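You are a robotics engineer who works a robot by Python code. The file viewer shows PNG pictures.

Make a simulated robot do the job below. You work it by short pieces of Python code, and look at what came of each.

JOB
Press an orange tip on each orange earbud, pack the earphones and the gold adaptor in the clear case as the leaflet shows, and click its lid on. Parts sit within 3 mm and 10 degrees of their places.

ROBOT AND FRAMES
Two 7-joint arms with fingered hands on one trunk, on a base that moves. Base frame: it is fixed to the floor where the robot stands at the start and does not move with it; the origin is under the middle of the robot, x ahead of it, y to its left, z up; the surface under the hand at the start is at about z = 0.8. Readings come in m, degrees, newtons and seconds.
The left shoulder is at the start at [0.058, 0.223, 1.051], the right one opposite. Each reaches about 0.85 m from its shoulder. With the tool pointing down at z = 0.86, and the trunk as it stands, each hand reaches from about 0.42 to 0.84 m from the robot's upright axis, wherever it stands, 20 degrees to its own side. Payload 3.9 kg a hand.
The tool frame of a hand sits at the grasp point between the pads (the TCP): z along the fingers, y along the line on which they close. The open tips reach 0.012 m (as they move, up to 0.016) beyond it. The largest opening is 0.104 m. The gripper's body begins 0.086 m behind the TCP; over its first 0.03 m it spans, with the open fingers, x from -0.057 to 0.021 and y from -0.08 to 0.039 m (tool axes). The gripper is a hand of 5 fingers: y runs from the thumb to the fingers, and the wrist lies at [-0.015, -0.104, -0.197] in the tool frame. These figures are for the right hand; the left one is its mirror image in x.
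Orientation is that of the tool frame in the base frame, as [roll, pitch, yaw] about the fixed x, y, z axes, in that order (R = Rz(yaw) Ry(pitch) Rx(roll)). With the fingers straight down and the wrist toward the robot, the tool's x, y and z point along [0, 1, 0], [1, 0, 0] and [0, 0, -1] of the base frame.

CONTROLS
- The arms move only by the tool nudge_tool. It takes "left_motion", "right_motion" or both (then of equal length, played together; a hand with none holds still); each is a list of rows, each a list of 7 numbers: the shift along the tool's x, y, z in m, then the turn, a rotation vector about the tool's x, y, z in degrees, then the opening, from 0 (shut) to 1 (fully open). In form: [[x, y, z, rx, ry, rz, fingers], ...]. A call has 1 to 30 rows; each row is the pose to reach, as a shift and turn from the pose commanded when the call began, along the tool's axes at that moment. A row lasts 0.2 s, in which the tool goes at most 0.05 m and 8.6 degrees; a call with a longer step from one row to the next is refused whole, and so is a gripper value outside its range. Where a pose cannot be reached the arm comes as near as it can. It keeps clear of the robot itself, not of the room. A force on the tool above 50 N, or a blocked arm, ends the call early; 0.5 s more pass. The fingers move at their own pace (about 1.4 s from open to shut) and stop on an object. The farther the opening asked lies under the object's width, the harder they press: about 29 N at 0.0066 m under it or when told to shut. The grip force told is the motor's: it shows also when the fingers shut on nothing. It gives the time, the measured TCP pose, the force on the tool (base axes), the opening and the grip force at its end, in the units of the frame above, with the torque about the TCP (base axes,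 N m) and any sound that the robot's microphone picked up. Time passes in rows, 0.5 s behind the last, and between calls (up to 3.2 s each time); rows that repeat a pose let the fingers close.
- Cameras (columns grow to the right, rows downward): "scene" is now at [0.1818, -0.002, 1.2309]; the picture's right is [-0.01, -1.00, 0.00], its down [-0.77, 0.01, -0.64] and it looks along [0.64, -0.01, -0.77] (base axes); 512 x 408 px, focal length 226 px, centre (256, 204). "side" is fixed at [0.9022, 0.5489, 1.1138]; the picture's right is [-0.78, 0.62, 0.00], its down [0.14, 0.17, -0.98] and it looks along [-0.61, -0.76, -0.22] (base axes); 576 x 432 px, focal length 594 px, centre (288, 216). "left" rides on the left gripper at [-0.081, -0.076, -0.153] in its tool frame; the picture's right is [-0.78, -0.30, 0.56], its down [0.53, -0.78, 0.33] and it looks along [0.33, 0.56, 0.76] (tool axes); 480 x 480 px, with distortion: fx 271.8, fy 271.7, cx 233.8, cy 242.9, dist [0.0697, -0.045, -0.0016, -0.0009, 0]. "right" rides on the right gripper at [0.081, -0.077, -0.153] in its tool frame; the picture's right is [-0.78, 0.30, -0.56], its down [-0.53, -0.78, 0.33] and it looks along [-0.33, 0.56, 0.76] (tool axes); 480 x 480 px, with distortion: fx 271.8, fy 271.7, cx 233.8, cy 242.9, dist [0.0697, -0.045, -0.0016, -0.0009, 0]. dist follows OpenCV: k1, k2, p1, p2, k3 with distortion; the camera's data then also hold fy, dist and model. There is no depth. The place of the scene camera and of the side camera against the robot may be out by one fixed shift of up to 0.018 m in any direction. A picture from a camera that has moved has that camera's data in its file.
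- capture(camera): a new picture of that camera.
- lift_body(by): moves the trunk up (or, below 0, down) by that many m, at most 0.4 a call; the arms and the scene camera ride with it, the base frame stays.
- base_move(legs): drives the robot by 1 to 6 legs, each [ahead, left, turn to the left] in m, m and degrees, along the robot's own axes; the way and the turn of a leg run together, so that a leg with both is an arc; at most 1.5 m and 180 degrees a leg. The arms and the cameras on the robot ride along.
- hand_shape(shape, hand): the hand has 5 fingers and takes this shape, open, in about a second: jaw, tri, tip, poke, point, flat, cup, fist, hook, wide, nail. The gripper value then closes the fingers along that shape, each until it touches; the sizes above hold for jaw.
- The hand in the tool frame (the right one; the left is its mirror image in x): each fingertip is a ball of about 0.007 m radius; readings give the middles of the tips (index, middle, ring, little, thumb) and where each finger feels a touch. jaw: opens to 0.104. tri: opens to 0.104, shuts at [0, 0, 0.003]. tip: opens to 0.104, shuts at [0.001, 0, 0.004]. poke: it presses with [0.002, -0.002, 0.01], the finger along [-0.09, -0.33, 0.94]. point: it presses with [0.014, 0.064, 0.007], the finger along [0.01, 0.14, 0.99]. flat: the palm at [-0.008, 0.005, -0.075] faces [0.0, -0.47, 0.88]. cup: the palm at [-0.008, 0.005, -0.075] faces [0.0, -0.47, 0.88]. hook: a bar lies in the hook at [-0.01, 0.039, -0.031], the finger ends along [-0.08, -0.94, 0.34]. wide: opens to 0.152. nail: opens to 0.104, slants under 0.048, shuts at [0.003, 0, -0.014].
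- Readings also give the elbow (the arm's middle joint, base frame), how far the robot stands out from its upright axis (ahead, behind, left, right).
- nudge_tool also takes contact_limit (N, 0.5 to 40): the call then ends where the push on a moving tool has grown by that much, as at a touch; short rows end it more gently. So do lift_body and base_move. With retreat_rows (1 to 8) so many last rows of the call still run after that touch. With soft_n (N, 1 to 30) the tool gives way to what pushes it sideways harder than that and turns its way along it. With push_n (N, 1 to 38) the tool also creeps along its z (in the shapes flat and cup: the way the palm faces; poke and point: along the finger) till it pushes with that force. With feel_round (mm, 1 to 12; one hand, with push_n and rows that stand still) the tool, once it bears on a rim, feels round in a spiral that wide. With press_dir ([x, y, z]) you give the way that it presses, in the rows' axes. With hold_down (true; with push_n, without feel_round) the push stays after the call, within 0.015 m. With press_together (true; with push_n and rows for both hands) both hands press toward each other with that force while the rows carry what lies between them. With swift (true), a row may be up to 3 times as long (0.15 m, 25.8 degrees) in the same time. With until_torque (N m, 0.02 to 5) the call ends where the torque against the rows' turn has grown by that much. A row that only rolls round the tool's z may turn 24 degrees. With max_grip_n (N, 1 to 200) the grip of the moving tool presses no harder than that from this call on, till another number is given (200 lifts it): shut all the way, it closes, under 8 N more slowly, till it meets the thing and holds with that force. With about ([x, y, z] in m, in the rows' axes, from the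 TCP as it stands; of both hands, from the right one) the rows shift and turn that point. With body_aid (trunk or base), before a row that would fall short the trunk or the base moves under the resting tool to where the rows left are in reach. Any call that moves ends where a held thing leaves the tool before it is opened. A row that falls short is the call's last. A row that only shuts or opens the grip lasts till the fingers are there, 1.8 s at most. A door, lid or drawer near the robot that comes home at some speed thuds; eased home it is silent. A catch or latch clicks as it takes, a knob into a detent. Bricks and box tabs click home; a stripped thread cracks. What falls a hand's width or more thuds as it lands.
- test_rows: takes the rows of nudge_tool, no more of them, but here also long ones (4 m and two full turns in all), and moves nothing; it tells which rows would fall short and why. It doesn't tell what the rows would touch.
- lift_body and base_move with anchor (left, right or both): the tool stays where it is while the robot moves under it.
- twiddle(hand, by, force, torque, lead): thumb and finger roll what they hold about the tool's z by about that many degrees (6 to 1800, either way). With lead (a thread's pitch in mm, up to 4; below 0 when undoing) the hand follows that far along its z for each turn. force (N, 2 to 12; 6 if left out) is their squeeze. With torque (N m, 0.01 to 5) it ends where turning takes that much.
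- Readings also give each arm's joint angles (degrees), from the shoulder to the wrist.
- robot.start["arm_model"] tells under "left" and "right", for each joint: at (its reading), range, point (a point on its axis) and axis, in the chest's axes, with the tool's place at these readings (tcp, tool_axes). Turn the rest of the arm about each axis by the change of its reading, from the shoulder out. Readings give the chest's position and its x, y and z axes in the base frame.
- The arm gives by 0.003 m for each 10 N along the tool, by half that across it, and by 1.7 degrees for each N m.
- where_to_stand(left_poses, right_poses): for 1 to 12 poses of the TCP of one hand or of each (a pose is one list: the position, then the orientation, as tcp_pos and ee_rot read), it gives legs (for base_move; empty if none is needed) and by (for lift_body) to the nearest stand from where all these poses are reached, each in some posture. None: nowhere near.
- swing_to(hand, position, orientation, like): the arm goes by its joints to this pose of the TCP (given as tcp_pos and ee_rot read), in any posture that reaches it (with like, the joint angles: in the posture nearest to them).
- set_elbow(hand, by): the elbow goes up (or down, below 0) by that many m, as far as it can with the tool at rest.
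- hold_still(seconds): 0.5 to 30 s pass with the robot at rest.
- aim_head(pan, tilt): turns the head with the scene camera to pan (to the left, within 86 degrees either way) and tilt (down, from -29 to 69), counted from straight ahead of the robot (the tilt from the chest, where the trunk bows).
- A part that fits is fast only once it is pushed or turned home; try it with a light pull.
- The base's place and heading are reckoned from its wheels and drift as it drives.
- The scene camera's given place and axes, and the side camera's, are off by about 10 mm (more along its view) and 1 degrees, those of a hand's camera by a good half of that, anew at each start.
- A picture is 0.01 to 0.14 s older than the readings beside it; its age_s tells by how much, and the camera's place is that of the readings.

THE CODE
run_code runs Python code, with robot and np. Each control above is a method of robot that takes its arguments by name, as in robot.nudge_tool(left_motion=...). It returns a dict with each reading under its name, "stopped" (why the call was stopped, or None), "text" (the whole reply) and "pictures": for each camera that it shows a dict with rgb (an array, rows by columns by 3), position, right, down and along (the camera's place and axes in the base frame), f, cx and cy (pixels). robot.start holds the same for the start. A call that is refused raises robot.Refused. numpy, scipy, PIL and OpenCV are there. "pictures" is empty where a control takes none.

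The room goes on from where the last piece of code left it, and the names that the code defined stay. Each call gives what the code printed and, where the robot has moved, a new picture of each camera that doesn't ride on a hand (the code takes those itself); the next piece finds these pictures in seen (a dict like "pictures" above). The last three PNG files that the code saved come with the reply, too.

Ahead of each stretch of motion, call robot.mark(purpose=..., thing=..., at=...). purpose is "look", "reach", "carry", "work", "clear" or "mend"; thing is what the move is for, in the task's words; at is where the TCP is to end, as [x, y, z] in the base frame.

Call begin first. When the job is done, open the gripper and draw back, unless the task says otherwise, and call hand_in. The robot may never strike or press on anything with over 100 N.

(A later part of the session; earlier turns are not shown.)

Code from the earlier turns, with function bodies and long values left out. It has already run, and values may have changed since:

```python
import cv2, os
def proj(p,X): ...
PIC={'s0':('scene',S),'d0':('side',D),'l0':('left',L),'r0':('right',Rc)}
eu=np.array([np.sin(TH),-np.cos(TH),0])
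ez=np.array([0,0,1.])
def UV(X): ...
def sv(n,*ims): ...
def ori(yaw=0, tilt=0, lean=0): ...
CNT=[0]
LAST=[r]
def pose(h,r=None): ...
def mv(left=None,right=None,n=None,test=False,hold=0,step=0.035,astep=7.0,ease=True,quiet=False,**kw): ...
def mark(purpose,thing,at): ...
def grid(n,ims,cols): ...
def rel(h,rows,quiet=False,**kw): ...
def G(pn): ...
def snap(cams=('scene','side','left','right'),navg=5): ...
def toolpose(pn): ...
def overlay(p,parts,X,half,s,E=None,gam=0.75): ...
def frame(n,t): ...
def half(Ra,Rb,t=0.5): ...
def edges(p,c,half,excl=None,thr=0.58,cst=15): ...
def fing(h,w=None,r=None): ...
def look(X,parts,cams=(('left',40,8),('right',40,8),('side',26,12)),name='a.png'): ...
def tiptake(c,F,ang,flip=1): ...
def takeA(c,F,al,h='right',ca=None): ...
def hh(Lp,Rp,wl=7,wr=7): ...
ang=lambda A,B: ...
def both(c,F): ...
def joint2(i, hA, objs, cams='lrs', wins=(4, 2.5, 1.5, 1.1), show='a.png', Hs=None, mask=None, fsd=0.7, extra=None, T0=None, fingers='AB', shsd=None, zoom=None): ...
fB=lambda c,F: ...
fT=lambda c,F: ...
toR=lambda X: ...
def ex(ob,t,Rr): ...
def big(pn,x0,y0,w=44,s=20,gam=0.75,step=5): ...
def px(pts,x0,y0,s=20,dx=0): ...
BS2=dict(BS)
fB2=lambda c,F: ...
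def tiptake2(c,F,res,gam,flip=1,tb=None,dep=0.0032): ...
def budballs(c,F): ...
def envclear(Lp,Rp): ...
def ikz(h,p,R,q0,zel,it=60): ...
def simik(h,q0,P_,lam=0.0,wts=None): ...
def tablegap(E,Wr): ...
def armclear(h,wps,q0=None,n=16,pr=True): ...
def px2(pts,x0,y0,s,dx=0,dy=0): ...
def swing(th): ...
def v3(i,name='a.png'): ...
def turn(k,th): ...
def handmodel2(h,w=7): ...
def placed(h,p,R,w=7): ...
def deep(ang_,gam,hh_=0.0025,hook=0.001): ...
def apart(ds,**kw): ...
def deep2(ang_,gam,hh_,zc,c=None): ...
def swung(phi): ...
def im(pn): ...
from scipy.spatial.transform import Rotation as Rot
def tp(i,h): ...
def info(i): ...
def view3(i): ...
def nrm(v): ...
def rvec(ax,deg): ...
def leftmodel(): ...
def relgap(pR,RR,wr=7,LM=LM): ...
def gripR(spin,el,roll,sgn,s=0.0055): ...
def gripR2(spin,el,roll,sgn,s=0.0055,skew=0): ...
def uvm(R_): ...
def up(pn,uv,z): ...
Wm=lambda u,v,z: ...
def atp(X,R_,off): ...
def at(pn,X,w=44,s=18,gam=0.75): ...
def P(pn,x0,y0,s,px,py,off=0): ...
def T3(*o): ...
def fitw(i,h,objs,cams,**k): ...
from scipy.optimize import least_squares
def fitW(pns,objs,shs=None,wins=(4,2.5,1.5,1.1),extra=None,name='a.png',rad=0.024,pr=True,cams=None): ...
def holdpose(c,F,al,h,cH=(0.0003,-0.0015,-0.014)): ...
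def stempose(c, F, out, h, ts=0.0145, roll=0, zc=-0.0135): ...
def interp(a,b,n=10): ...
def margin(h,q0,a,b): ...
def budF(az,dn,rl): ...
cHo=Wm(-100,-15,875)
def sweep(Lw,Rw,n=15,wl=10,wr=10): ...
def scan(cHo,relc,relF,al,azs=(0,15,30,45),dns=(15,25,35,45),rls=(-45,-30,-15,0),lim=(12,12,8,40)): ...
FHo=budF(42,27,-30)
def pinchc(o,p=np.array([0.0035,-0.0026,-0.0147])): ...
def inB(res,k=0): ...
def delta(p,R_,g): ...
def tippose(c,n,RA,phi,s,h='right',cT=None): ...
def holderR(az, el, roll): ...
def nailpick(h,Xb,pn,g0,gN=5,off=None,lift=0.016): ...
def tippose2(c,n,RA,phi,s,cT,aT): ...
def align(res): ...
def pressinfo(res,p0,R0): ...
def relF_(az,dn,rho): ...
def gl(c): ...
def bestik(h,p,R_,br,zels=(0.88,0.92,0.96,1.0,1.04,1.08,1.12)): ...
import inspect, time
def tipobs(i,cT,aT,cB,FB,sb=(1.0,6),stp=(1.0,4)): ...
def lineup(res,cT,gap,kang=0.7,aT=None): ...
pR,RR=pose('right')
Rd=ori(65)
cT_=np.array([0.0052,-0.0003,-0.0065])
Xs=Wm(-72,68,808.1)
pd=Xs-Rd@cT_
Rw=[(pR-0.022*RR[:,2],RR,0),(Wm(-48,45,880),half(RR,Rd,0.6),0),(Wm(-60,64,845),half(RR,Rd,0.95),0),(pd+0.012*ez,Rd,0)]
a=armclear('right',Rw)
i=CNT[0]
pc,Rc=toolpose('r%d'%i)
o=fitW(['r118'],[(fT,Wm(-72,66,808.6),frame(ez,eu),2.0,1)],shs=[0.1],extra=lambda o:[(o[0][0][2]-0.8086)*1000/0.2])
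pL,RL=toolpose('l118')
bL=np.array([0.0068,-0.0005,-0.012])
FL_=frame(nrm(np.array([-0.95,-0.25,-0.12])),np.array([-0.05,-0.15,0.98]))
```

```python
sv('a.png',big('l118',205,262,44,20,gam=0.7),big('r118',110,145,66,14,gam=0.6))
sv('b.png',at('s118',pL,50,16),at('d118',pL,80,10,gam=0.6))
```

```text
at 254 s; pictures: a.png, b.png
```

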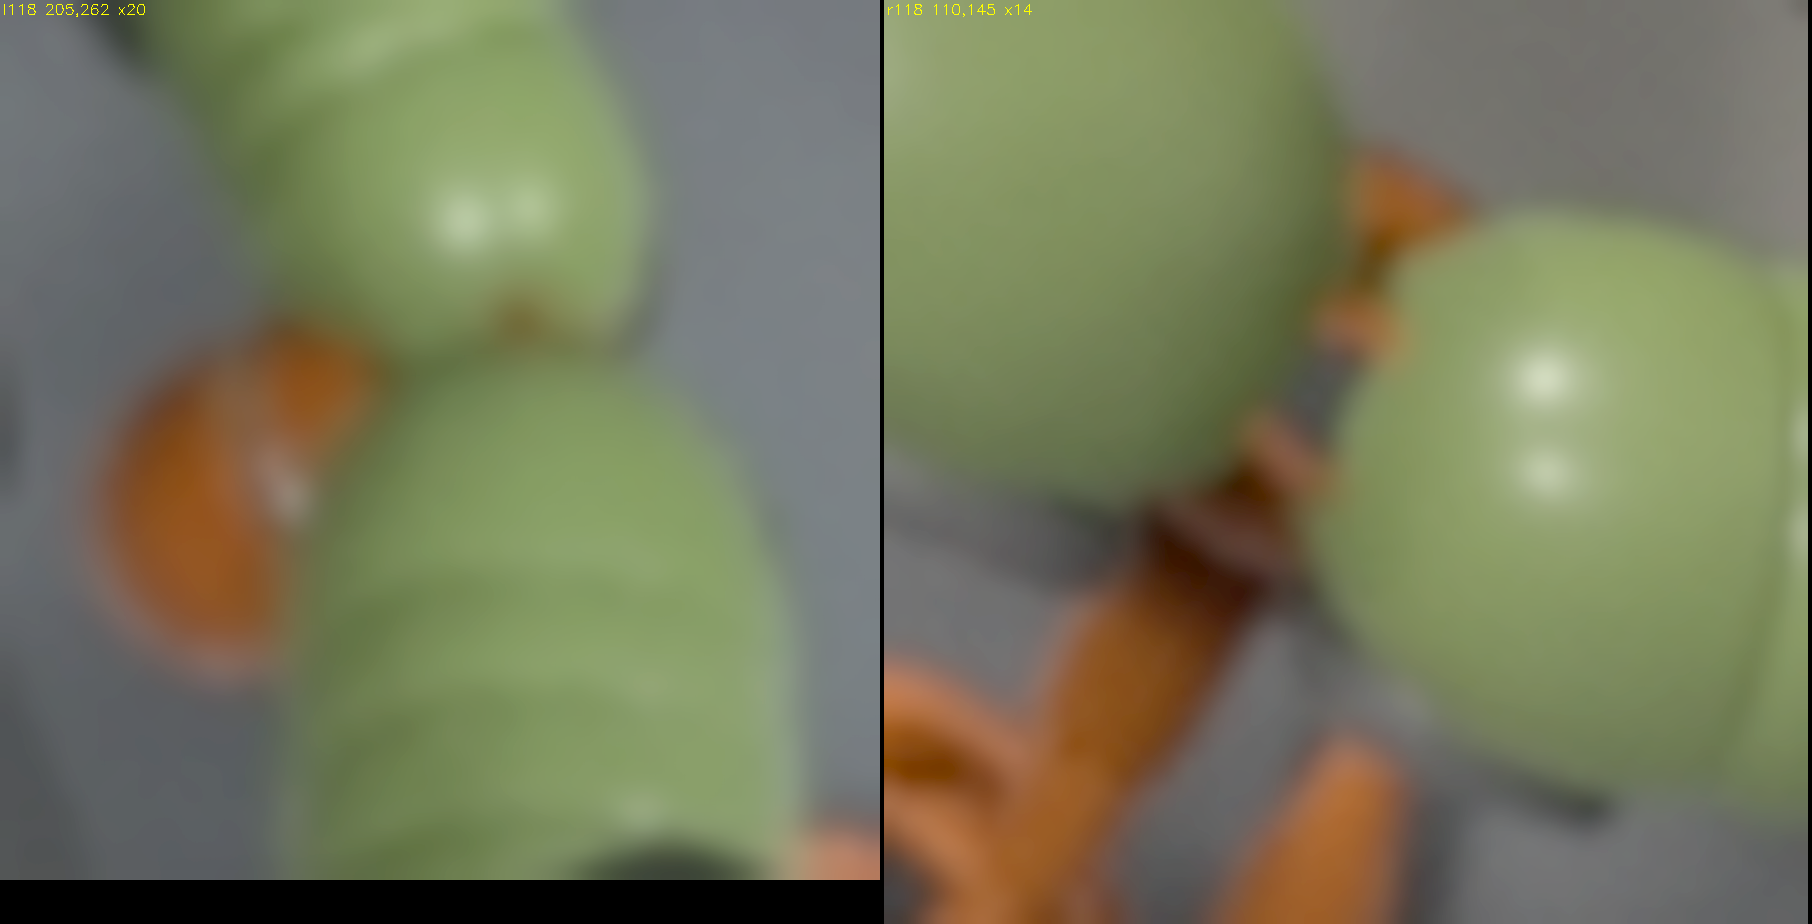

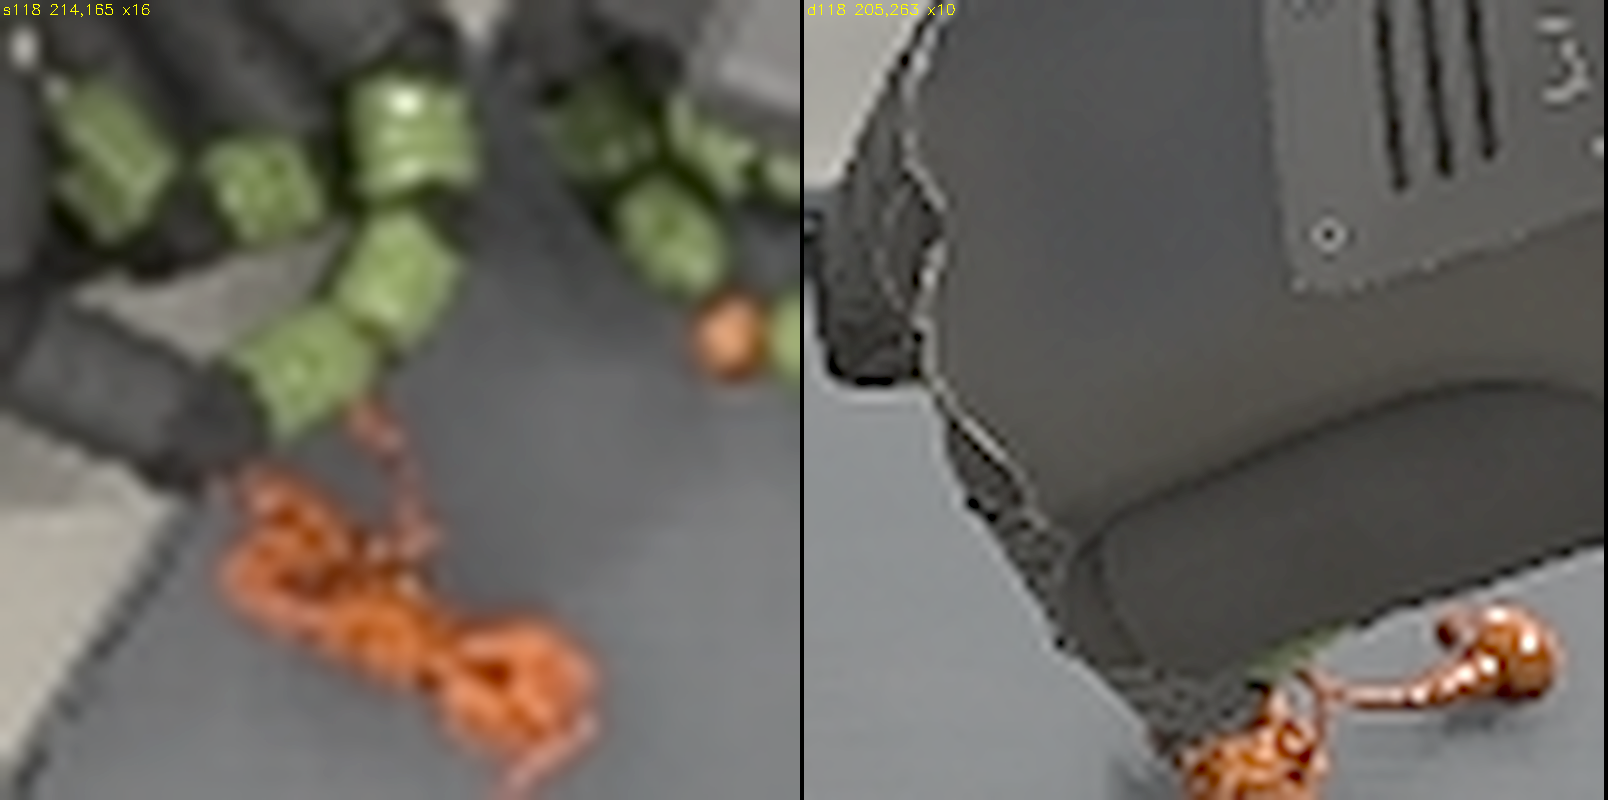

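```python
Xn=T3(P('l118',205,262,20,535,385),P('r118',110,145,14,1320,390,884)); print('nozzle end in L',RL.T@(Xn-pL)*1000)
bL=np.array([0.0068,-0.0005,-0.012]); FL_=frame(nrm(np.array([-0.97,-0.15,-0.15])),np.array([-0.1,-0.15,0.98]))
q0R=np.array(LAST[0]['right_joint angles']); q0L=np.array(LAST[0]['left_joint angles']); aR=pose('right'); aL_=pose('left')
def stem2(c,F,out,roll,flip,ts=0.015,zc=-0.0135):
    n,t=F[:,0],F[:,1]
    y=rvec(t,roll)@(-n); x=-t*(-1 if flip else 1); z=np.cross(x,y); R_=np.c_[x,y,z]; R_=rvec(y,out*(-1 if flip else 1))@R_
    return c+ts*t-R_@np.array([0.003,-0.002,zc]),R_
cands=[]
import itertools
t0=time.time()
cH=Wm(-100,-15,872)
for az,dn,rl in itertools.product((-10,10,25,42),(20,35),(-90,-70,-50,-30)):
    F_=budF(az,dn,rl); RLn=F_@FL_.T; pLn=cH-RLn@bL; pL2=pLn+0.0105*RLn[:,0]
    tl=ang(aL_[1],RLn)
    if tl>75: continue
    for roll,flip,out in itertools.product((-30,-15,0,15,30,150,165,180,195,210),(0,1),(0,15,30)):
        pS,RS=stem2(cH,F_,out,roll,flip)
        if RS[2,2]>-0.5 or ang(aR[1],RS)>100: continue
        g1=hh((pLn,RLn),(pS,RS),1,8)[0][0]; 
        if g1<1.5: continue
        g2=hh((pL2,RLn),(pS,RS),14,2)[0][0]
        if g2<1.5: continue
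        e=envclear((pL2,RLn),(pS,RS))
        if e<8: continue
        cands.append((az,dn,rl,roll,flip,out,round(tl),round(ang(aR[1],RS)),g1,g2,round(e)))
print(len(cands),time.time()-t0)
for c_ in sorted(cands,key=lambda x:x[6]*2+x[7])[:30]: print(c_)
print('now',uvm(RL@FL_))
```

```text
[-101.2  -12.8  875.6] [[-0.9, -1.7], [-3.9, 0.2]]
nozzle end in L [ -4.71   -0.531 -12.578]
9 2.069666862487793
(10, 35, -50, 0, 0, 0, 31, 69, np.float64(1.5), np.float64(5.8), 13)
(-10, 35, -50, 0, 0, 0, 33, 81, np.float64(1.5), np.float64(5.8), 13)
(25, 35, -30, 0, 0, 0, 47, 54, np.float64(1.5), np.float64(5.8), 22)
(42, 35, -30, 0, 0, 0, 53, 47, np.float64(1.5), np.float64(5.8), 14)
(10, 35, -30, 0, 0, 0, 47, 63, np.float64(1.5), np.float64(5.8), 22)
(25, 35, -30, 0, 0, 15, 47, 66, np.float64(1.9), np.float64(5.7), 13)
(10, 35, -30, 0, 0, 15, 47, 74, np.float64(1.9), np.float64(5.7), 13)
(-10, 35, -30, 0, 0, 0, 53, 78, np.float64(1.5), np.float64(5.8), 22)
(-10, 35, -30, 0, 0, 15, 53, 88, np.float64(1.9), np.float64(5.7), 13)
now [[ 0.51 -0.22  0.83]
 [ 0.79 -0.26 -0.56]
 [ 0.34  0.94  0.04]]
at 254 s; pictures: none, as the robot has not moved
```

```python
def manfit(c0,F0,pts,sdc=3,sda=20,shs=None):
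    # pts: (picture, pixel, (s,t) on the bud in mm, sd px)
    pns=sorted(set(p[0] for p in pts)); shs=shs or {}
    def un(x): return c0+x[:3]/1000,Rot.from_rotvec(np.radians(x[3:6])).as_matrix()@F0
    def rs(x):
        c,F=un(x); r_=[x[:3]/sdc,x[3:6]/sda]
        for j,k in enumerate(pns): r_.append(x[6+2*j:8+2*j]/shs.get(k,1.0))
        for k,px,(s,t),sd in pts:
            j=pns.index(k); r_.append((proj(G(k),c+(s*F[:,0]+t*F[:,1])/1000)[0]+x[6+2*j:8+2*j]-px)/sd)
        return np.concatenate(r_)
    z=least_squares(rs,np.zeros(6+2*len(pns))); print('res',z.fun[6+2*len(pns):].round(1),'shifts',dict(zip(pns,z.x[6:].reshape(-1,2).round(1).tolist())))
    return un(z.x)
px=lambda x0,y0,s,a,b,off=0:np.array([x0+(a-off)/s-0.5,y0+b/s-0.5])
pts=[('l118',px(205,262,20,268,505),(0,0),0.7),('l118',px(205,262,20,535,385),(14.2,0),2.0),
     ('r118',px(110,145,14,1320,390,884),(14.2,0),0.5),('r118',px(110,145,14,1327,320,884),(2,0),1.2),('r118',px(110,145,14,1090,740,884),(0,18.5),1.5),('r118',px(110,145,14,1150,630,884),(0,13),2.0)]
cb,Fb=manfit(pL+RL@bL,RL@FL_,pts,shs={'l118':0.2,'r118':2.5})
print(RL.T@(cb-pL)*1000,(RL.T@Fb).T.round(2),uvm(Fb))
parts=fB2(cb,Fb)
grid('a.png',[overlay(G(k),parts,cb,h_,s_,np.zeros((0,2))) for k,h_,s_ in (('l118',35,9),('r118',52,6),('s118',22,14))],3)
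```

```text
res [-2.  -0.7  1.9 -1.1 -0.3  0.6  0.9 -3.6 -1.5  3.3 -0.3  0.6] shifts {'l118': [0.1, 0.1], 'r118': [6.3, -4.5]}
[  6.624  -0.048 -13.715] [[-0.98 -0.07  0.19]
 [ 0.19 -0.08  0.98]
 [-0.06  0.99  0.09]] [[ 0.78 -0.18  0.61]
 [ 0.58 -0.16 -0.8 ]
 [ 0.24  0.97 -0.02]]
at 254 s; pictures: a.png
```

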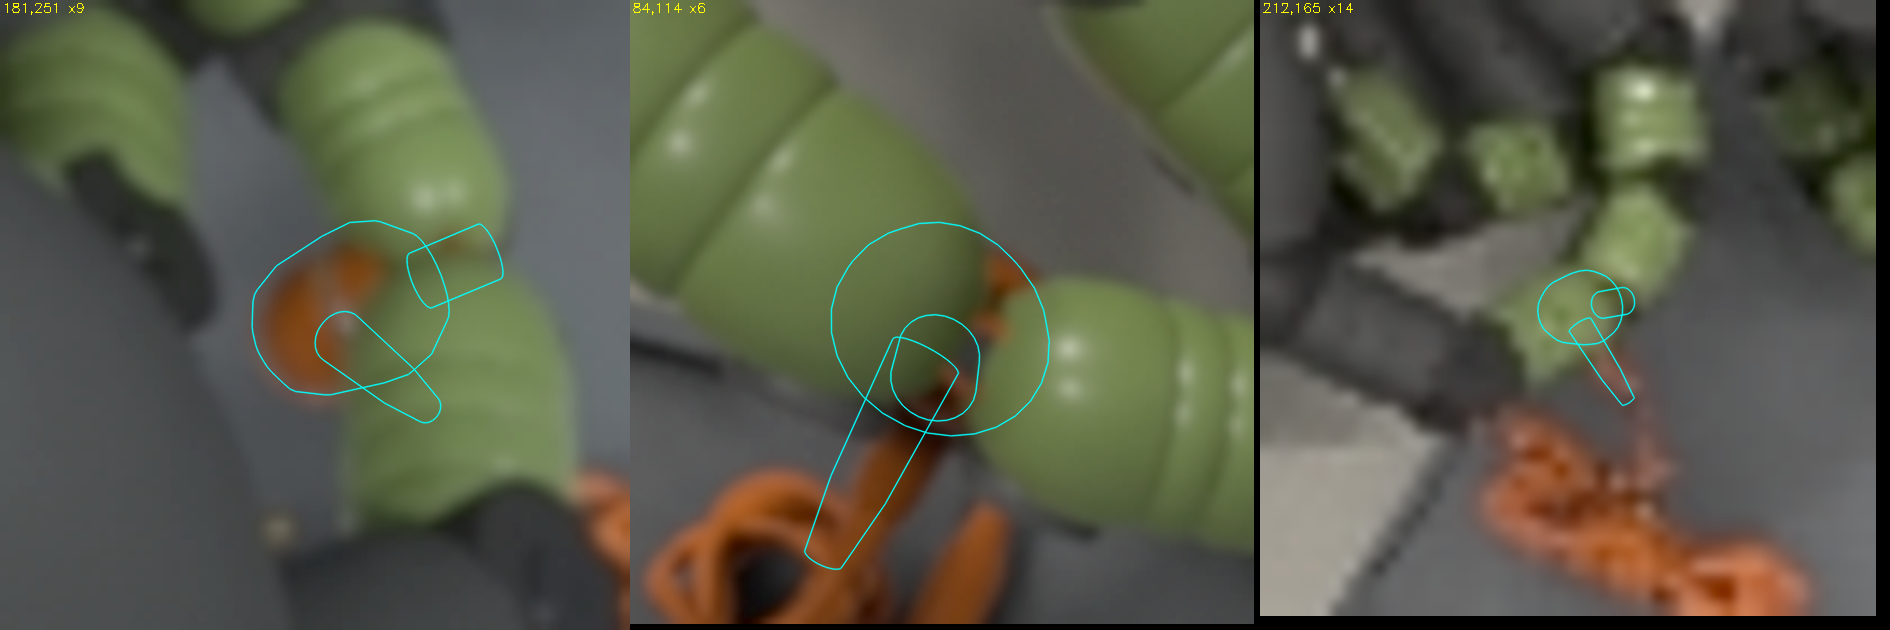

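```python
bL=np.array([0.0068,-0.0003,-0.013]); FL_=frame(nrm(np.array([-0.98,-0.12,0.08])),np.array([0.08,-0.1,0.99]))
for az,dn,rl,out in ((25,35,-30,5),(20,40,-35,5),(15,40,-40,5),(25,42,-35,5),(25,42,-35,15),(35,40,-35,10)):
    cH=Wm(-103,-13,868); F_=budF(az,dn,rl); RLn=F_@FL_.T; pLn=cH-RLn@bL; pL2=pLn+0.0105*RLn[:,0]
    pS,RS=stem2(cH,F_,out,0,0,ts=0.015,zc=-0.0108)
    mR=margin('right',q0R,aR,(pS,RS)); mL=margin('left',q0L,aL_,(pL2,RLn))
    print(az,dn,rl,out,'turns',round(ang(aL_[1],RLn)),round(ang(aR[1],RS)),hh((pLn,RLn),(pS,RS),1,10)[:2],hh((pL2,RLn),(pS,RS),16,2)[0],'env',round(envclear((pL2,RLn),(pS,RS))),np.round(mR[:3]),np.round(mL[:3]),mR[3].round(),mL[3].round())
```

```text
25 35 -30 5 turns 45 58 [(np.float64(3.0), 'Linail-Rthumb'), (np.float64(3.9), 'Lindex-Rthumb')] (np.float64(5.2), 'Linail-Rindex') env 1 [ 50.  52. 133.] [46. 49.  8.] [ 88.  29. -78.  82. 101. -61.  47.] [ 38.  26. -29.  95. 109. -38. -34.]
20 40 -35 5 turns 39 64 [(np.float64(3.0), 'Linail-Rthumb'), (np.float64(3.9), 'Lindex-Rthumb')] (np.float64(5.2), 'Linail-Rindex') env 12 [ 51.  53. 121.] [47. 49. 25.] [ 85.  30. -77.  81. 106. -59.  46.] [ 42.  29. -33.  95. 105. -39. -24.]
15 40 -40 5 turns 36 68 [(np.float64(3.0), 'Linail-Rthumb'), (np.float64(3.9), 'Lindex-Rthumb')] (np.float64(5.2), 'Linail-Rindex') env 9 [ 50.  52. 120.] [49. 51. 26.] [ 85.  29. -77.  80. 107. -61.  49.] [ 44.  29. -34.  93. 106. -42. -21.]
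25 42 -35 5 turns 38 63 [(np.float64(3.0), 'Linail-Rthumb'), (np.float64(3.9), 'Lindex-Rthumb')] (np.float64(5.2), 'Linail-Rindex') env 10 [ 50.  51. 117.] [44. 44. 37.] [ 84.  28. -76.  76. 111. -62.  38.] [ 43.  33. -37. 100.  97. -32. -14.]
25 42 -35 15 turns 38 72 [(np.float64(3.8), 'Linail-Rthumb'), (np.float64(4.7), 'Lindex-Rthumb')] (np.float64(5.7), 'Linail-Rindex') env 1 [48. 48. 96.] [44. 44. 37.] [ 80.  30. -73.  77. 116. -58.  37.] [ 43.  33. -37. 100.  97. -32. -14.]
35 40 -35 10 turns 41 63 [(np.float64(3.4), 'Linail-Rthumb'), (np.float64(4.3), 'Lindex-Rthumb')] (np.float64(5.5), 'Linail-Rindex') env -5 [ 45.  45. 115.] [37. 37. 38.] [ 85.  23. -75.  66. 117. -70.  26.] [ 42.  37. -44. 107.  70. -17.  14.]
at 254 s; pictures: none, as the robot has not moved
```

```python
outs=[]
for az,dn,rl,out,roll in itertools.product((0,12,25),(42,50,58),(-55,-45,-35,-25),(-10,0),(-15,0)):
    cH=Wm(-103,-13,870); F_=budF(az,dn,rl); RLn=F_@FL_.T; pLn=cH-RLn@bL; pL2=pLn+0.0105*RLn[:,0]
    pS,RS=stem2(cH,F_,out,roll,0,ts=0.015,zc=-0.0108)
    e=envclear((pL2,RLn),(pS,RS))
    if e<12: continue
    g1=hh((pLn,RLn),(pS,RS),1,10)[0][0]; g2=hh((pL2,RLn),(pS,RS),16,2)[0][0]
    if min(g1,g2)<1.5: continue
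    mR=margin('right',q0R,aR,(pS,RS)); mL=margin('left',q0L,aL_,(pL2,RLn))
    if min(mR[2],mL[2])<38 or min(mR[0],mL[0])<15: continue
    outs.append((az,dn,rl,out,roll,round(ang(aL_[1],RLn)),round(ang(aR[1],RS)),float(g1),float(g2),round(e),np.round(mR[:3]).tolist(),np.round(mL[:3]).tolist(),round(mL[3][5])))
for x in sorted(outs,key=lambda x:2*x[5]+x[6])[:25]: print(x)
print(armclear('left',[(aL_[0],aL_[1],0)])[:2])
```

```text
(12, 50, -45, -10, 0, 29, 61, 1.8, 4.6, 13, [49.0, 50.0, 125.0], [47.0, 47.0, 63.0], -43)
(0, 42, -55, -10, 0, 26, 68, 1.8, 4.6, 12, [44.0, 44.0, 136.0], [51.0, 53.0, 44.0], -51)
(12, 42, -45, -10, 0, 32, 59, 1.8, 4.6, 19, [45.0, 45.0, 143.0], [49.0, 50.0, 38.0], -42)
(25, 50, -35, -10, 0, 35, 53, 1.8, 4.6, 19, [49.0, 49.0, 128.0], [42.0, 42.0, 62.0], -34)
(25, 42, -35, -10, 0, 38, 50, 1.8, 4.6, 25, [47.0, 47.0, 146.0], [44.0, 44.0, 39.0], -32)
(25, 58, -35, -10, 0, 34, 58, 1.8, 4.6, 12, [50.0, 50.0, 108.0], [40.0, 40.0, 85.0], -39)
(25, 42, -35, 0, 0, 38, 58, 2.6, 5.0, 16, [49.0, 50.0, 127.0], [44.0, 44.0, 39.0], -32)
(0, 50, -45, -10, 0, 34, 67, 1.8, 4.6, 13, [51.0, 54.0, 124.0], [51.0, 51.0, 54.0], -58)
(12, 50, -35, -10, 0, 38, 59, 1.8, 4.6, 19, [51.0, 54.0, 127.0], [51.0, 53.0, 51.0], -50)
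(25, 50, -25, -10, 0, 42, 52, 1.8, 4.6, 24, [51.0, 54.0, 127.0], [47.0, 47.0, 52.0], -41)
(12, 58, -35, -10, 0, 37, 63, 1.8, 4.6, 12, [52.0, 56.0, 108.0], [50.0, 51.0, 72.0], -51)
(25, 50, -25, -10, -15, 42, 55, 1.9, 3.4, 14, [46.0, 46.0, 128.0], [47.0, 47.0, 52.0], -41)
(25, 58, -25, -10, 0, 41, 57, 1.8, 4.6, 17, [52.0, 56.0, 107.0], [45.0, 45.0, 75.0], -43)
(25, 50, -25, 0, 0, 42, 61, 2.6, 5.0, 15, [52.0, 56.0, 107.0], [47.0, 47.0, 52.0], -41)
(0, 50, -35, -10, 0, 43, 67, 1.8, 4.6, 19, [48.0, 48.0, 127.0], [48.0, 48.0, 45.0], -65)
(12, 50, -25, -10, 0, 47, 59, 1.8, 4.6, 24, [48.0, 48.0, 127.0], [50.0, 50.0, 42.0], -58)
(12, 50, -25, -10, -15, 47, 60, 1.9, 3.4, 16, [50.0, 52.0, 126.0], [50.0, 50.0, 42.0], -58)
(12, 58, -25, -10, 0, 46, 63, 1.8, 4.6, 17, [47.0, 47.0, 109.0], [52.0, 52.0, 65.0], -58)
(0, 58, -35, -10, 0, 44, 69, 1.8, 4.6, 12, [47.0, 47.0, 109.0], [50.0, 50.0, 65.0], -65)
(12, 50, -25, 0, 0, 47, 67, 2.6, 5.0, 15, [47.0, 47.0, 108.0], [50.0, 50.0, 42.0], -58)
(0, 50, -25, -10, -15, 53, 67, 1.9, 3.4, 16, [51.0, 53.0, 126.0], [42.0, 42.0, 39.0], -73)
(0, 50, -25, -10, 0, 53, 67, 1.8, 4.6, 24, [40.0, 40.0, 120.0], [42.0, 42.0, 39.0], -73)
(0, 58, -25, -10, 0, 53, 70, 1.8, 4.6, 17, [39.0, 39.0, 99.0], [43.0, 43.0, 59.0], -72)
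(0, 50, -25, 0, 0, 53, 75, 2.6, 5.0, 15, [39.0, 39.0, 98.0], [42.0, 42.0, 39.0], -73)
left forearm-table min 97 (row 2) end 97 | margin min 51 end 51 | elbow z end 0.897 [ 64.  33. -49.  93.  89. -58.  28.]
(np.float64(97.385928589339), np.float64(51.383922697939))
at 254 s; pictures: none, as the robot has not moved
```

```python
cH=Wm(-103,-13,869); F_=budF(20,47,-38); RLn=F_@FL_.T; pLn=cH-RLn@bL
pS,RS=stem2(cH,F_,-6,0,0,ts=0.015,zc=-0.0108); pSo=pS-0.026*RS[:,2]
pR,RR=pose('right'); pL,RL=pose('left')
Rw=[(pR+0.022*ez,RR,0.15),(Wm(-40,55,862),half(RR,RS,0.4),0.14),(pSo-0.012*RS[:,2]+0.006*eu,half(RR,RS,0.9),0.12),(pSo,RS,0.12)]
Lw=[(pLn,RLn,0)]
print(uvm(RS),UV(pSo)*1000)
a=armclear('right',Rw); b=armclear('left',Lw); sweep(Lw,Rw,15,1,14); mv(Lw,Rw,test=True)
```

```text
[[-0.67 -0.31  0.67]
 [-0.69  0.59 -0.42]
 [-0.26 -0.75 -0.61]] [-88.771   3.966 864.462]
right forearm-table min 137 (row 15) end 137 | margin min 48 end 49 | elbow z end 1.000 [ 89.  27. -77.  72. 111. -66.  35.]
left forearm-table min 56 (row 15) end 56 | margin min 42 end 42 | elbow z end 0.843 [ 48.  34. -40. 101.  92. -36.  -6.]
hands [25, 33, 38, 42, 46, 49, 50, 44, 38, 32, 25, 19, 14, 9, 4] Lindex-Rthumb
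env [17, 28, np.float64(26.26752137789748), np.float64(23.768434652849752), np.float64(21.484078826681213), np.float64(19.569230635646), np.float64(18.928281073977566), np.float64(21.56121465851349), np.float64(24.806693796634555), np.float64(27.541751002744835), np.float64(23.68792704277026), np.float64(20.605657874829348), np.float64(18.28200191737625), np.float64(16.93088317430108), np.float64(16.139907559901108)]
12 every row is in reach
left fingertips at the last pose, as now bent (base frame): [[0.532, 0.015, 0.879], [0.535, 0.06, 0.896], [0.547, 0.073, 0.891], [0.554, 0.082, 0.886], [0.523, 0.024, 0.871]]
right fingertips at the last pose, as now bent (base frame): [[0.567, 0.006, 0.869], [0.574, -0.028, 0.89], [0.577, -0.046, 0.886], [0.581, -0.058, 0.882], [0.545, -0.008, 0.883]]
at 254 s; pictures: scene, side
```

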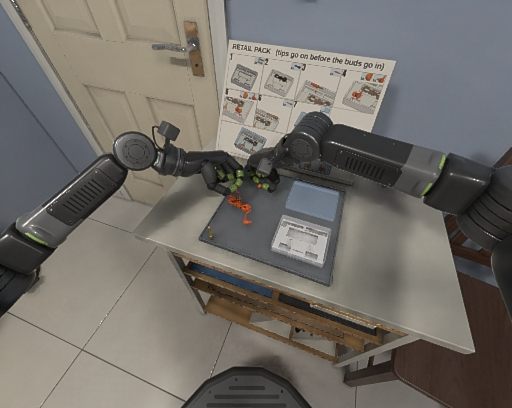

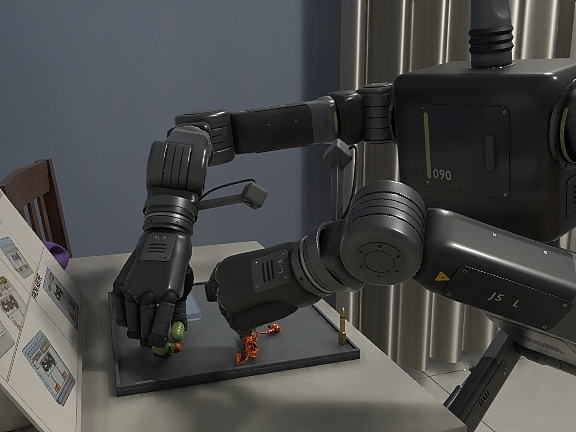

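```python
pSo2=pSo-0.007*RS[:,0]
Rw=[(pR+0.022*ez,RR,0.15),(Wm(-40,55,862),half(RR,RS,0.4),0.14),(pSo2-0.012*RS[:,2]+0.006*eu,half(RR,RS,0.9),0.12),(pSo2,RS,0.12)]
sweep(Lw,Rw,15,1,14)
mark('mend','left earbud',pSo2)
r=mv(Lw,Rw,n=13)
snap(navg=8); i=CNT[0]; info(i)
pL,RL=toolpose('l%d'%i); pR,RR=toolpose('r%d'%i); cb=pL+RL@bL
sv('b.png',at('l%d'%i,cb,70,11,gam=0.7),at('r%d'%i,cb,80,10,gam=0.6))
sv('c.png',at('s%d'%i,cb,56,14),at('d%d'%i,cb,80,10,gam=0.6))
```

```text
hands [25, 33, 38, 42, 46, 49, 50, 45, 41, 35, 30, 25, 20, 15, 11] Lindex-Rthumb
env [17, 28, np.float64(26.26752137789748), np.float64(23.768434652849752), np.float64(21.484078826681213), np.float64(19.569230635646), np.float64(18.843823227899207), np.float64(21.099946649490914), np.float64(23.971967531232124), np.float64(26.343622200655698), np.float64(22.143155236816288), np.float64(18.737706410961035), np.float64(16.12103795467282), np.float64(14.739489648783882), np.float64(13.948514034383908)]
stopped: None | clock 257.5 | {'left_touch': [[-0.0019, 0.0036, -0.0144], None, None, None, [-0.0016, -0.0038, -0.015]], "left joints allow a turn about the tool's z of": [160.0, 0.0], "right joints allow a turn about the tool's z of": [90.0, -80.0], 'stops so far': 1}
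left uvz [-90.395 -12.563 864.4  ] rot [138.9, 32.9, 31.4] F [-0.5, -0.4, 0.4] T [-0.02, 0.02, 0.02] w 0.0 gf 6.2 idx [-0.0043, 0.006, -0.0128] th [-0.0043, -0.0091, -0.0151] q [47.5, 34.5, -39.8, 101.6, 92.2, -36.6, -6.1]
right uvz [-85.515   6.492 860.   ] rot [-145.5, -42.0, 94.4] F [-0.6, -0.3, -0.2] T [-0.02, -0.04, -0.05] w 0.0142 gf 0.1 idx [0.0025, 0.014, -0.0126] th [0.0028, -0.0148, -0.0146] q [88.0, 27.0, -76.3, 72.8, 109.6, -66.6, 35.2]
snap 119
119 w 0.0 0.0142 gf 6.2 0.1
   Rtouch None None Rtips [0.0025, 0.014, -0.0126] [0.0028, -0.0148, -0.0146]
   Ltouch [-0.0019, 0.0036, -0.0144] [-0.0016, -0.0038, -0.015] Ltips [-0.0043, 0.006, -0.0128] [-0.0043, -0.0091, -0.0151]
   F on L in L [-0.751  0.055  0.06 ] F on R in R [-0.322 -0.524  0.335] TL [-0.02, 0.02, 0.02] TR [-0.02, -0.04, -0.05]
at 257 s; pictures: scene, side, b.png, c.png
```

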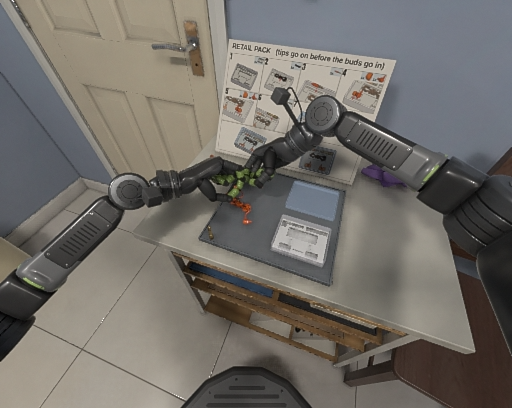

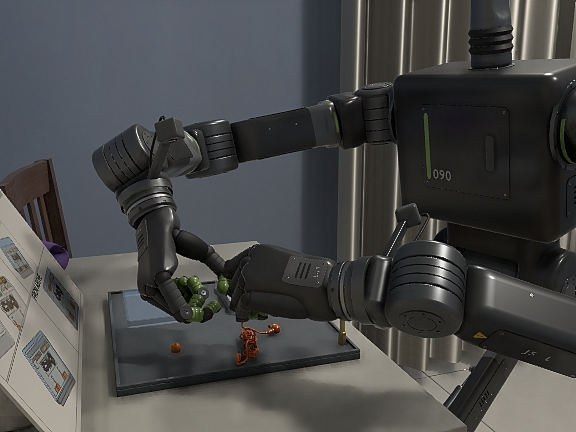

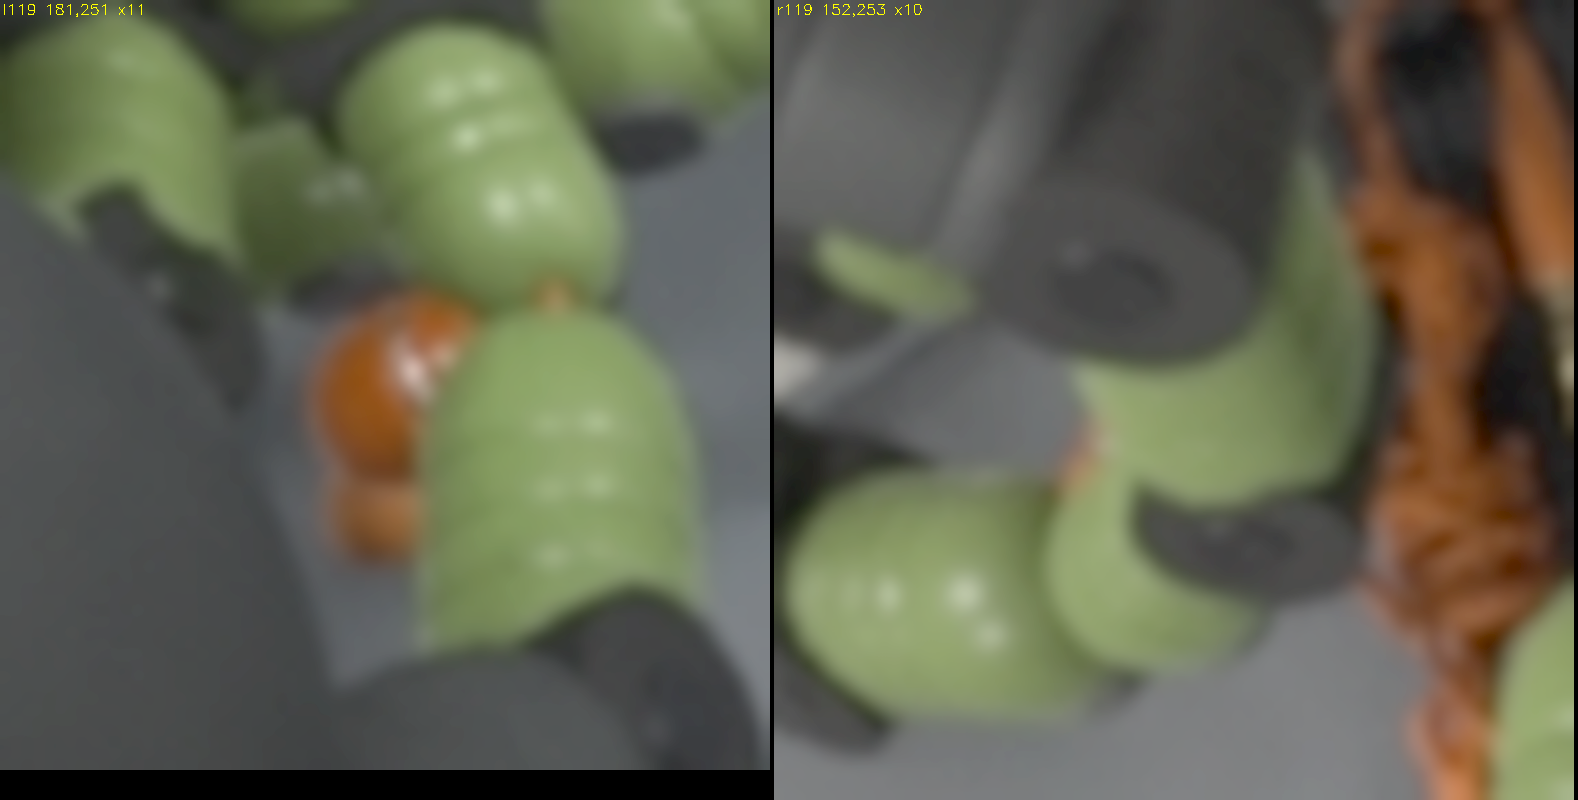

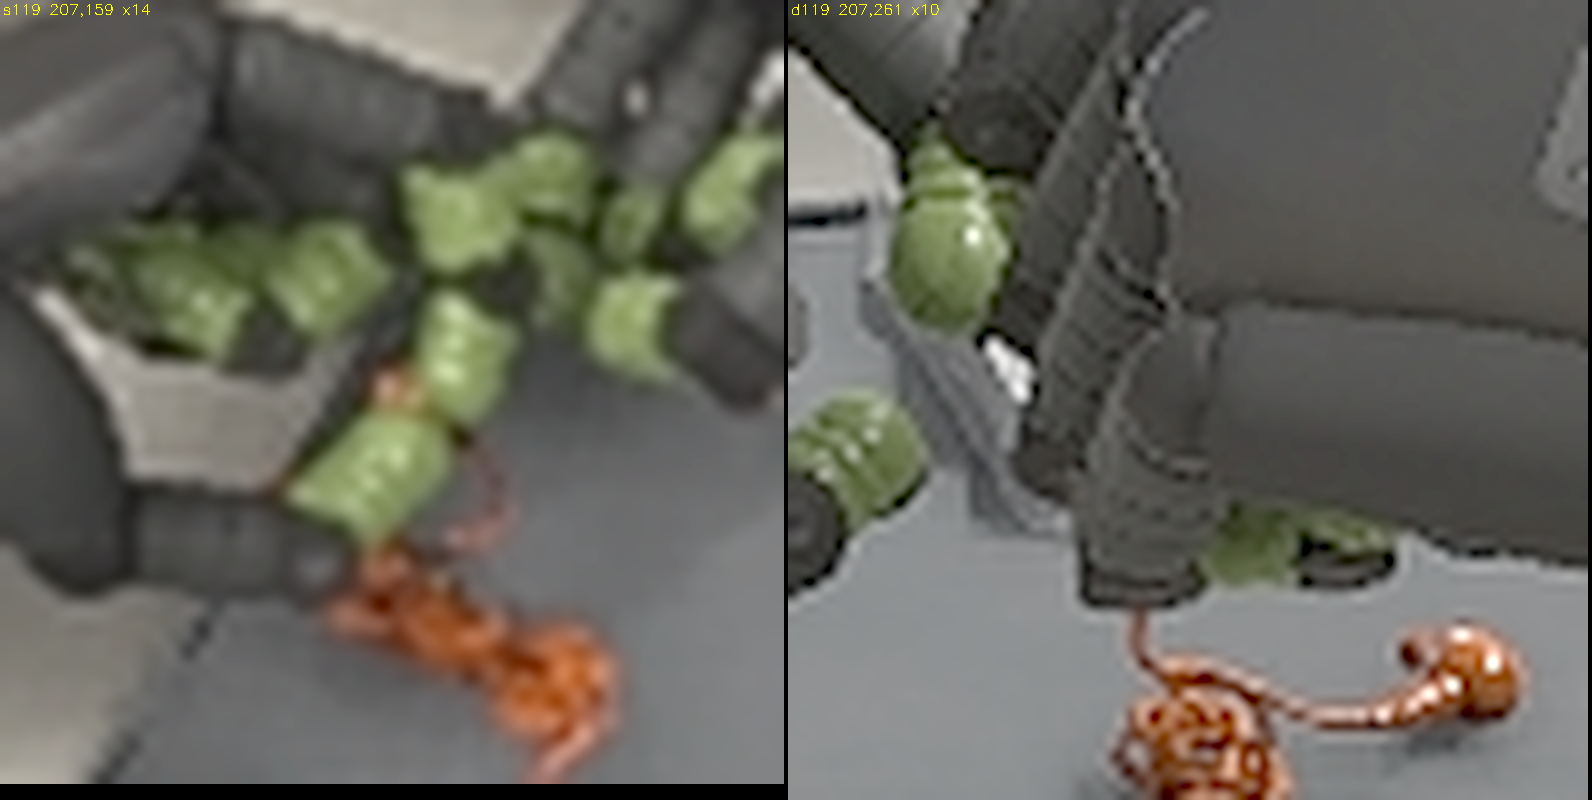

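```python
parts=fB2(cb,RL@FL_)
grid('a.png',[overlay(G(k),parts,cb,h_,s_,np.zeros((0,2))) for k,h_,s_ in (('l119',75,6),('r119',75,6))],2)
grid('b.png',[overlay(G(k),parts,cb,h_,s_,np.zeros((0,2))) for k,h_,s_ in (('s119',25,18),('d119',45,10))],2)
```

```text
at 257 s; pictures: a.png, b.png
```

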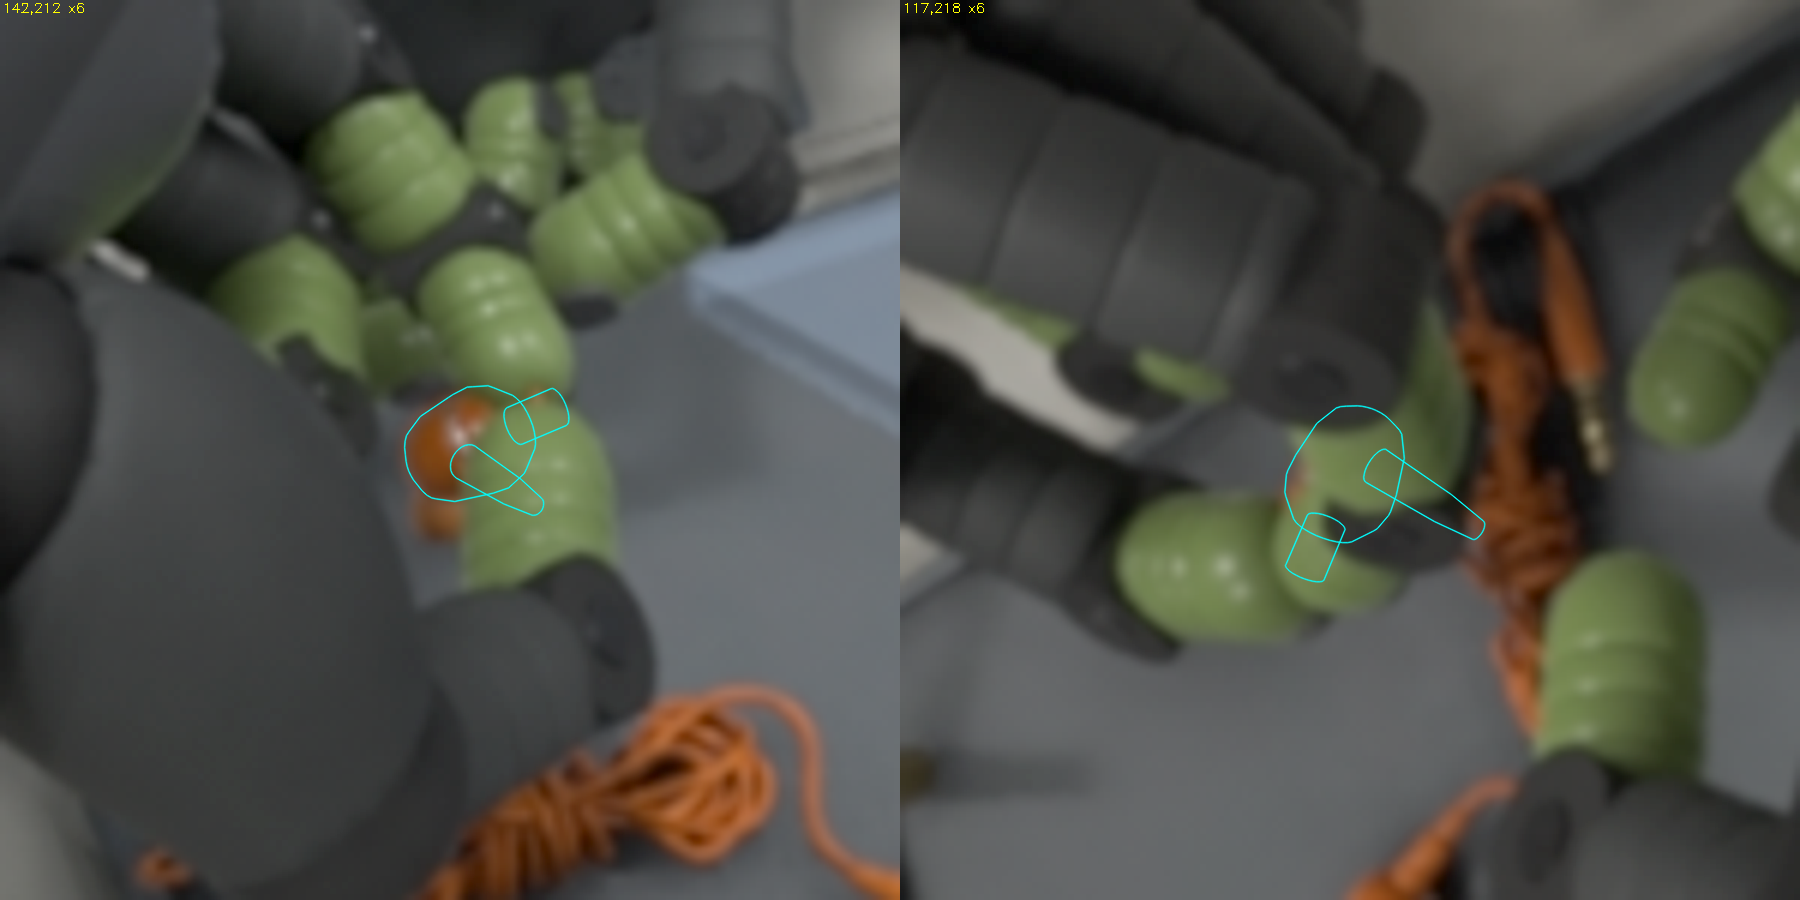

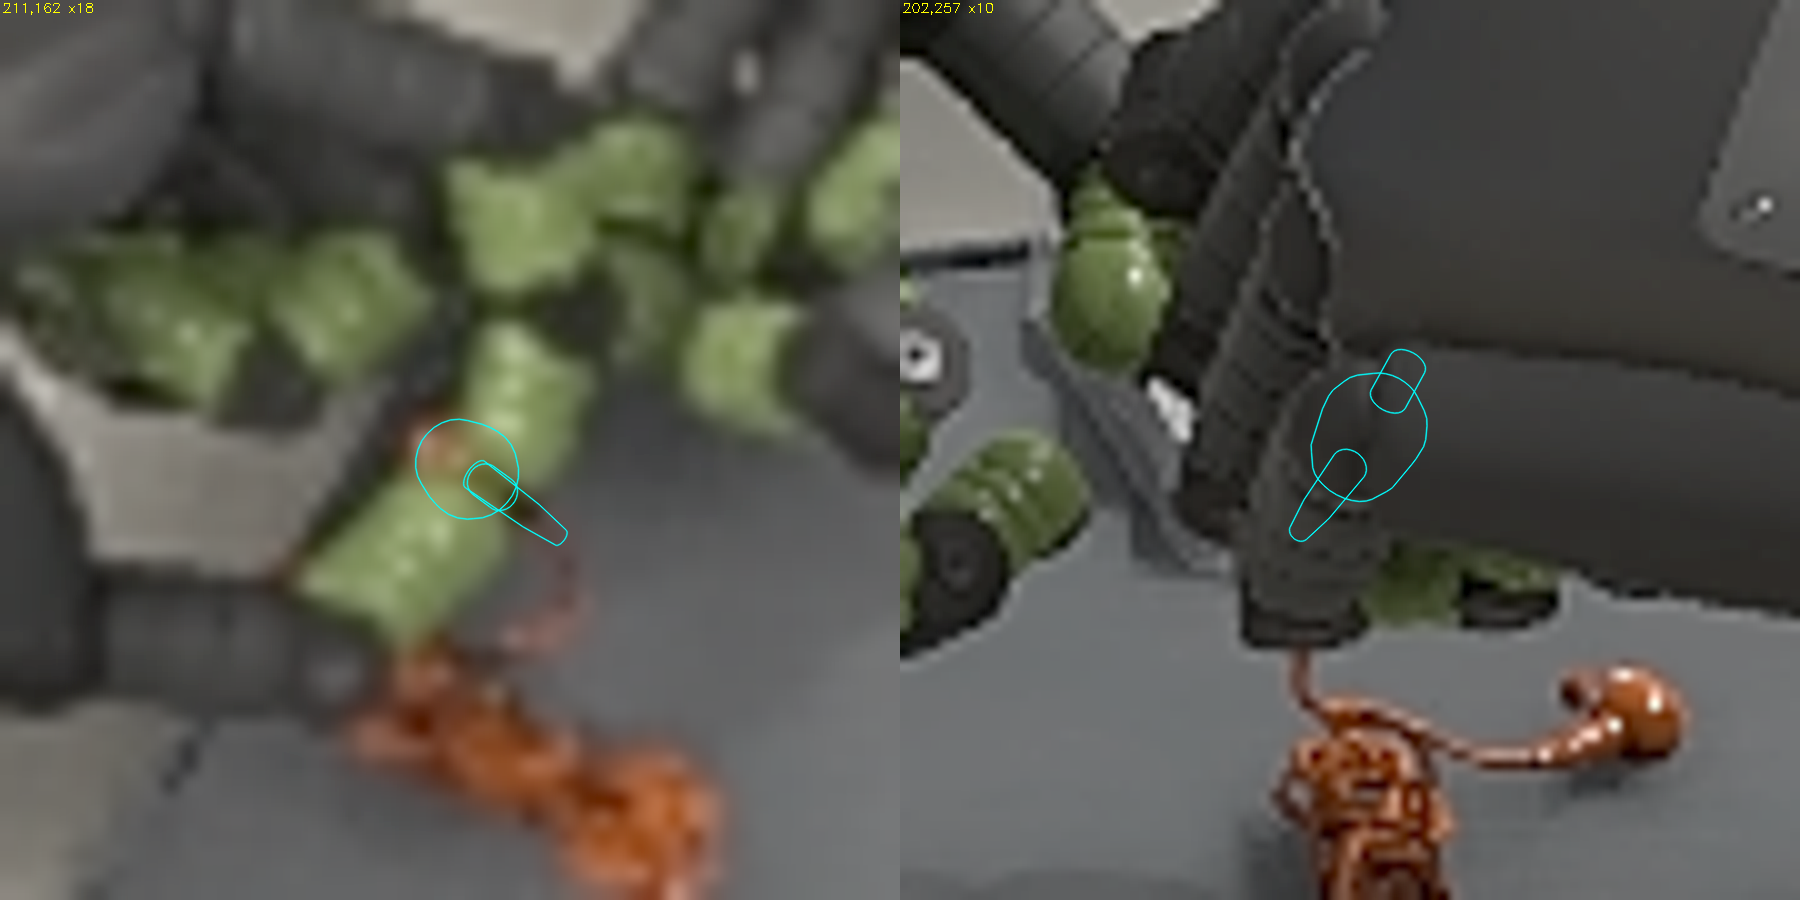

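```python
snap(navg=25); i=CNT[0]
pL,RL=toolpose('l%d'%i); pR,RR=toolpose('r%d'%i)
def enh(pn,x0,y0,w,s,lo=0,hi=160):
    im_=cv2.resize(PIC[pn][1]['rgb'][y0:y0+w,x0:x0+w],None,fx=s,fy=s,interpolation=cv2.INTER_LANCZOS4).astype(float)
    im_=(np.clip((im_-lo)/(hi-lo),0,1)**0.8*255).astype(np.uint8); cv2.putText(im_,'%s %d,%d x%d'%(pn,x0,y0,s),(2,14),0,0.5,(255,255,0),1); return im_
sv('b.png',enh('s%d'%i,226,178,30,30,10,130),enh('r%d'%i,190,285,45,20,10,130))
try:
    res=joint2(i,'left',[[fB2,bL,FL_,1.0,6]],cams='lr')
except Exception as e: print(e)
```

```text
snap 120
dt [ 0.74  1.08 -0.76] A fingers [[-4.1, 5.9, -12.9], [-3.7, -9.3, -14.9]] B fingers [[2.3, 14.2, -13.2], [2.4, -14.2, -14.9]] shifts [ 0.2 -0.1 -0.2  0.1]
  in left [  6.6  -0.4 -13.6] [-0.989 -0.112  0.095] [ 0.1  -0.05  0.99] | in right [24.6 -2.2 15.1] [-0.015 -1.    -0.012] [-1.    0.01  0.07]
at 257 s; pictures: b.png, a.png
```

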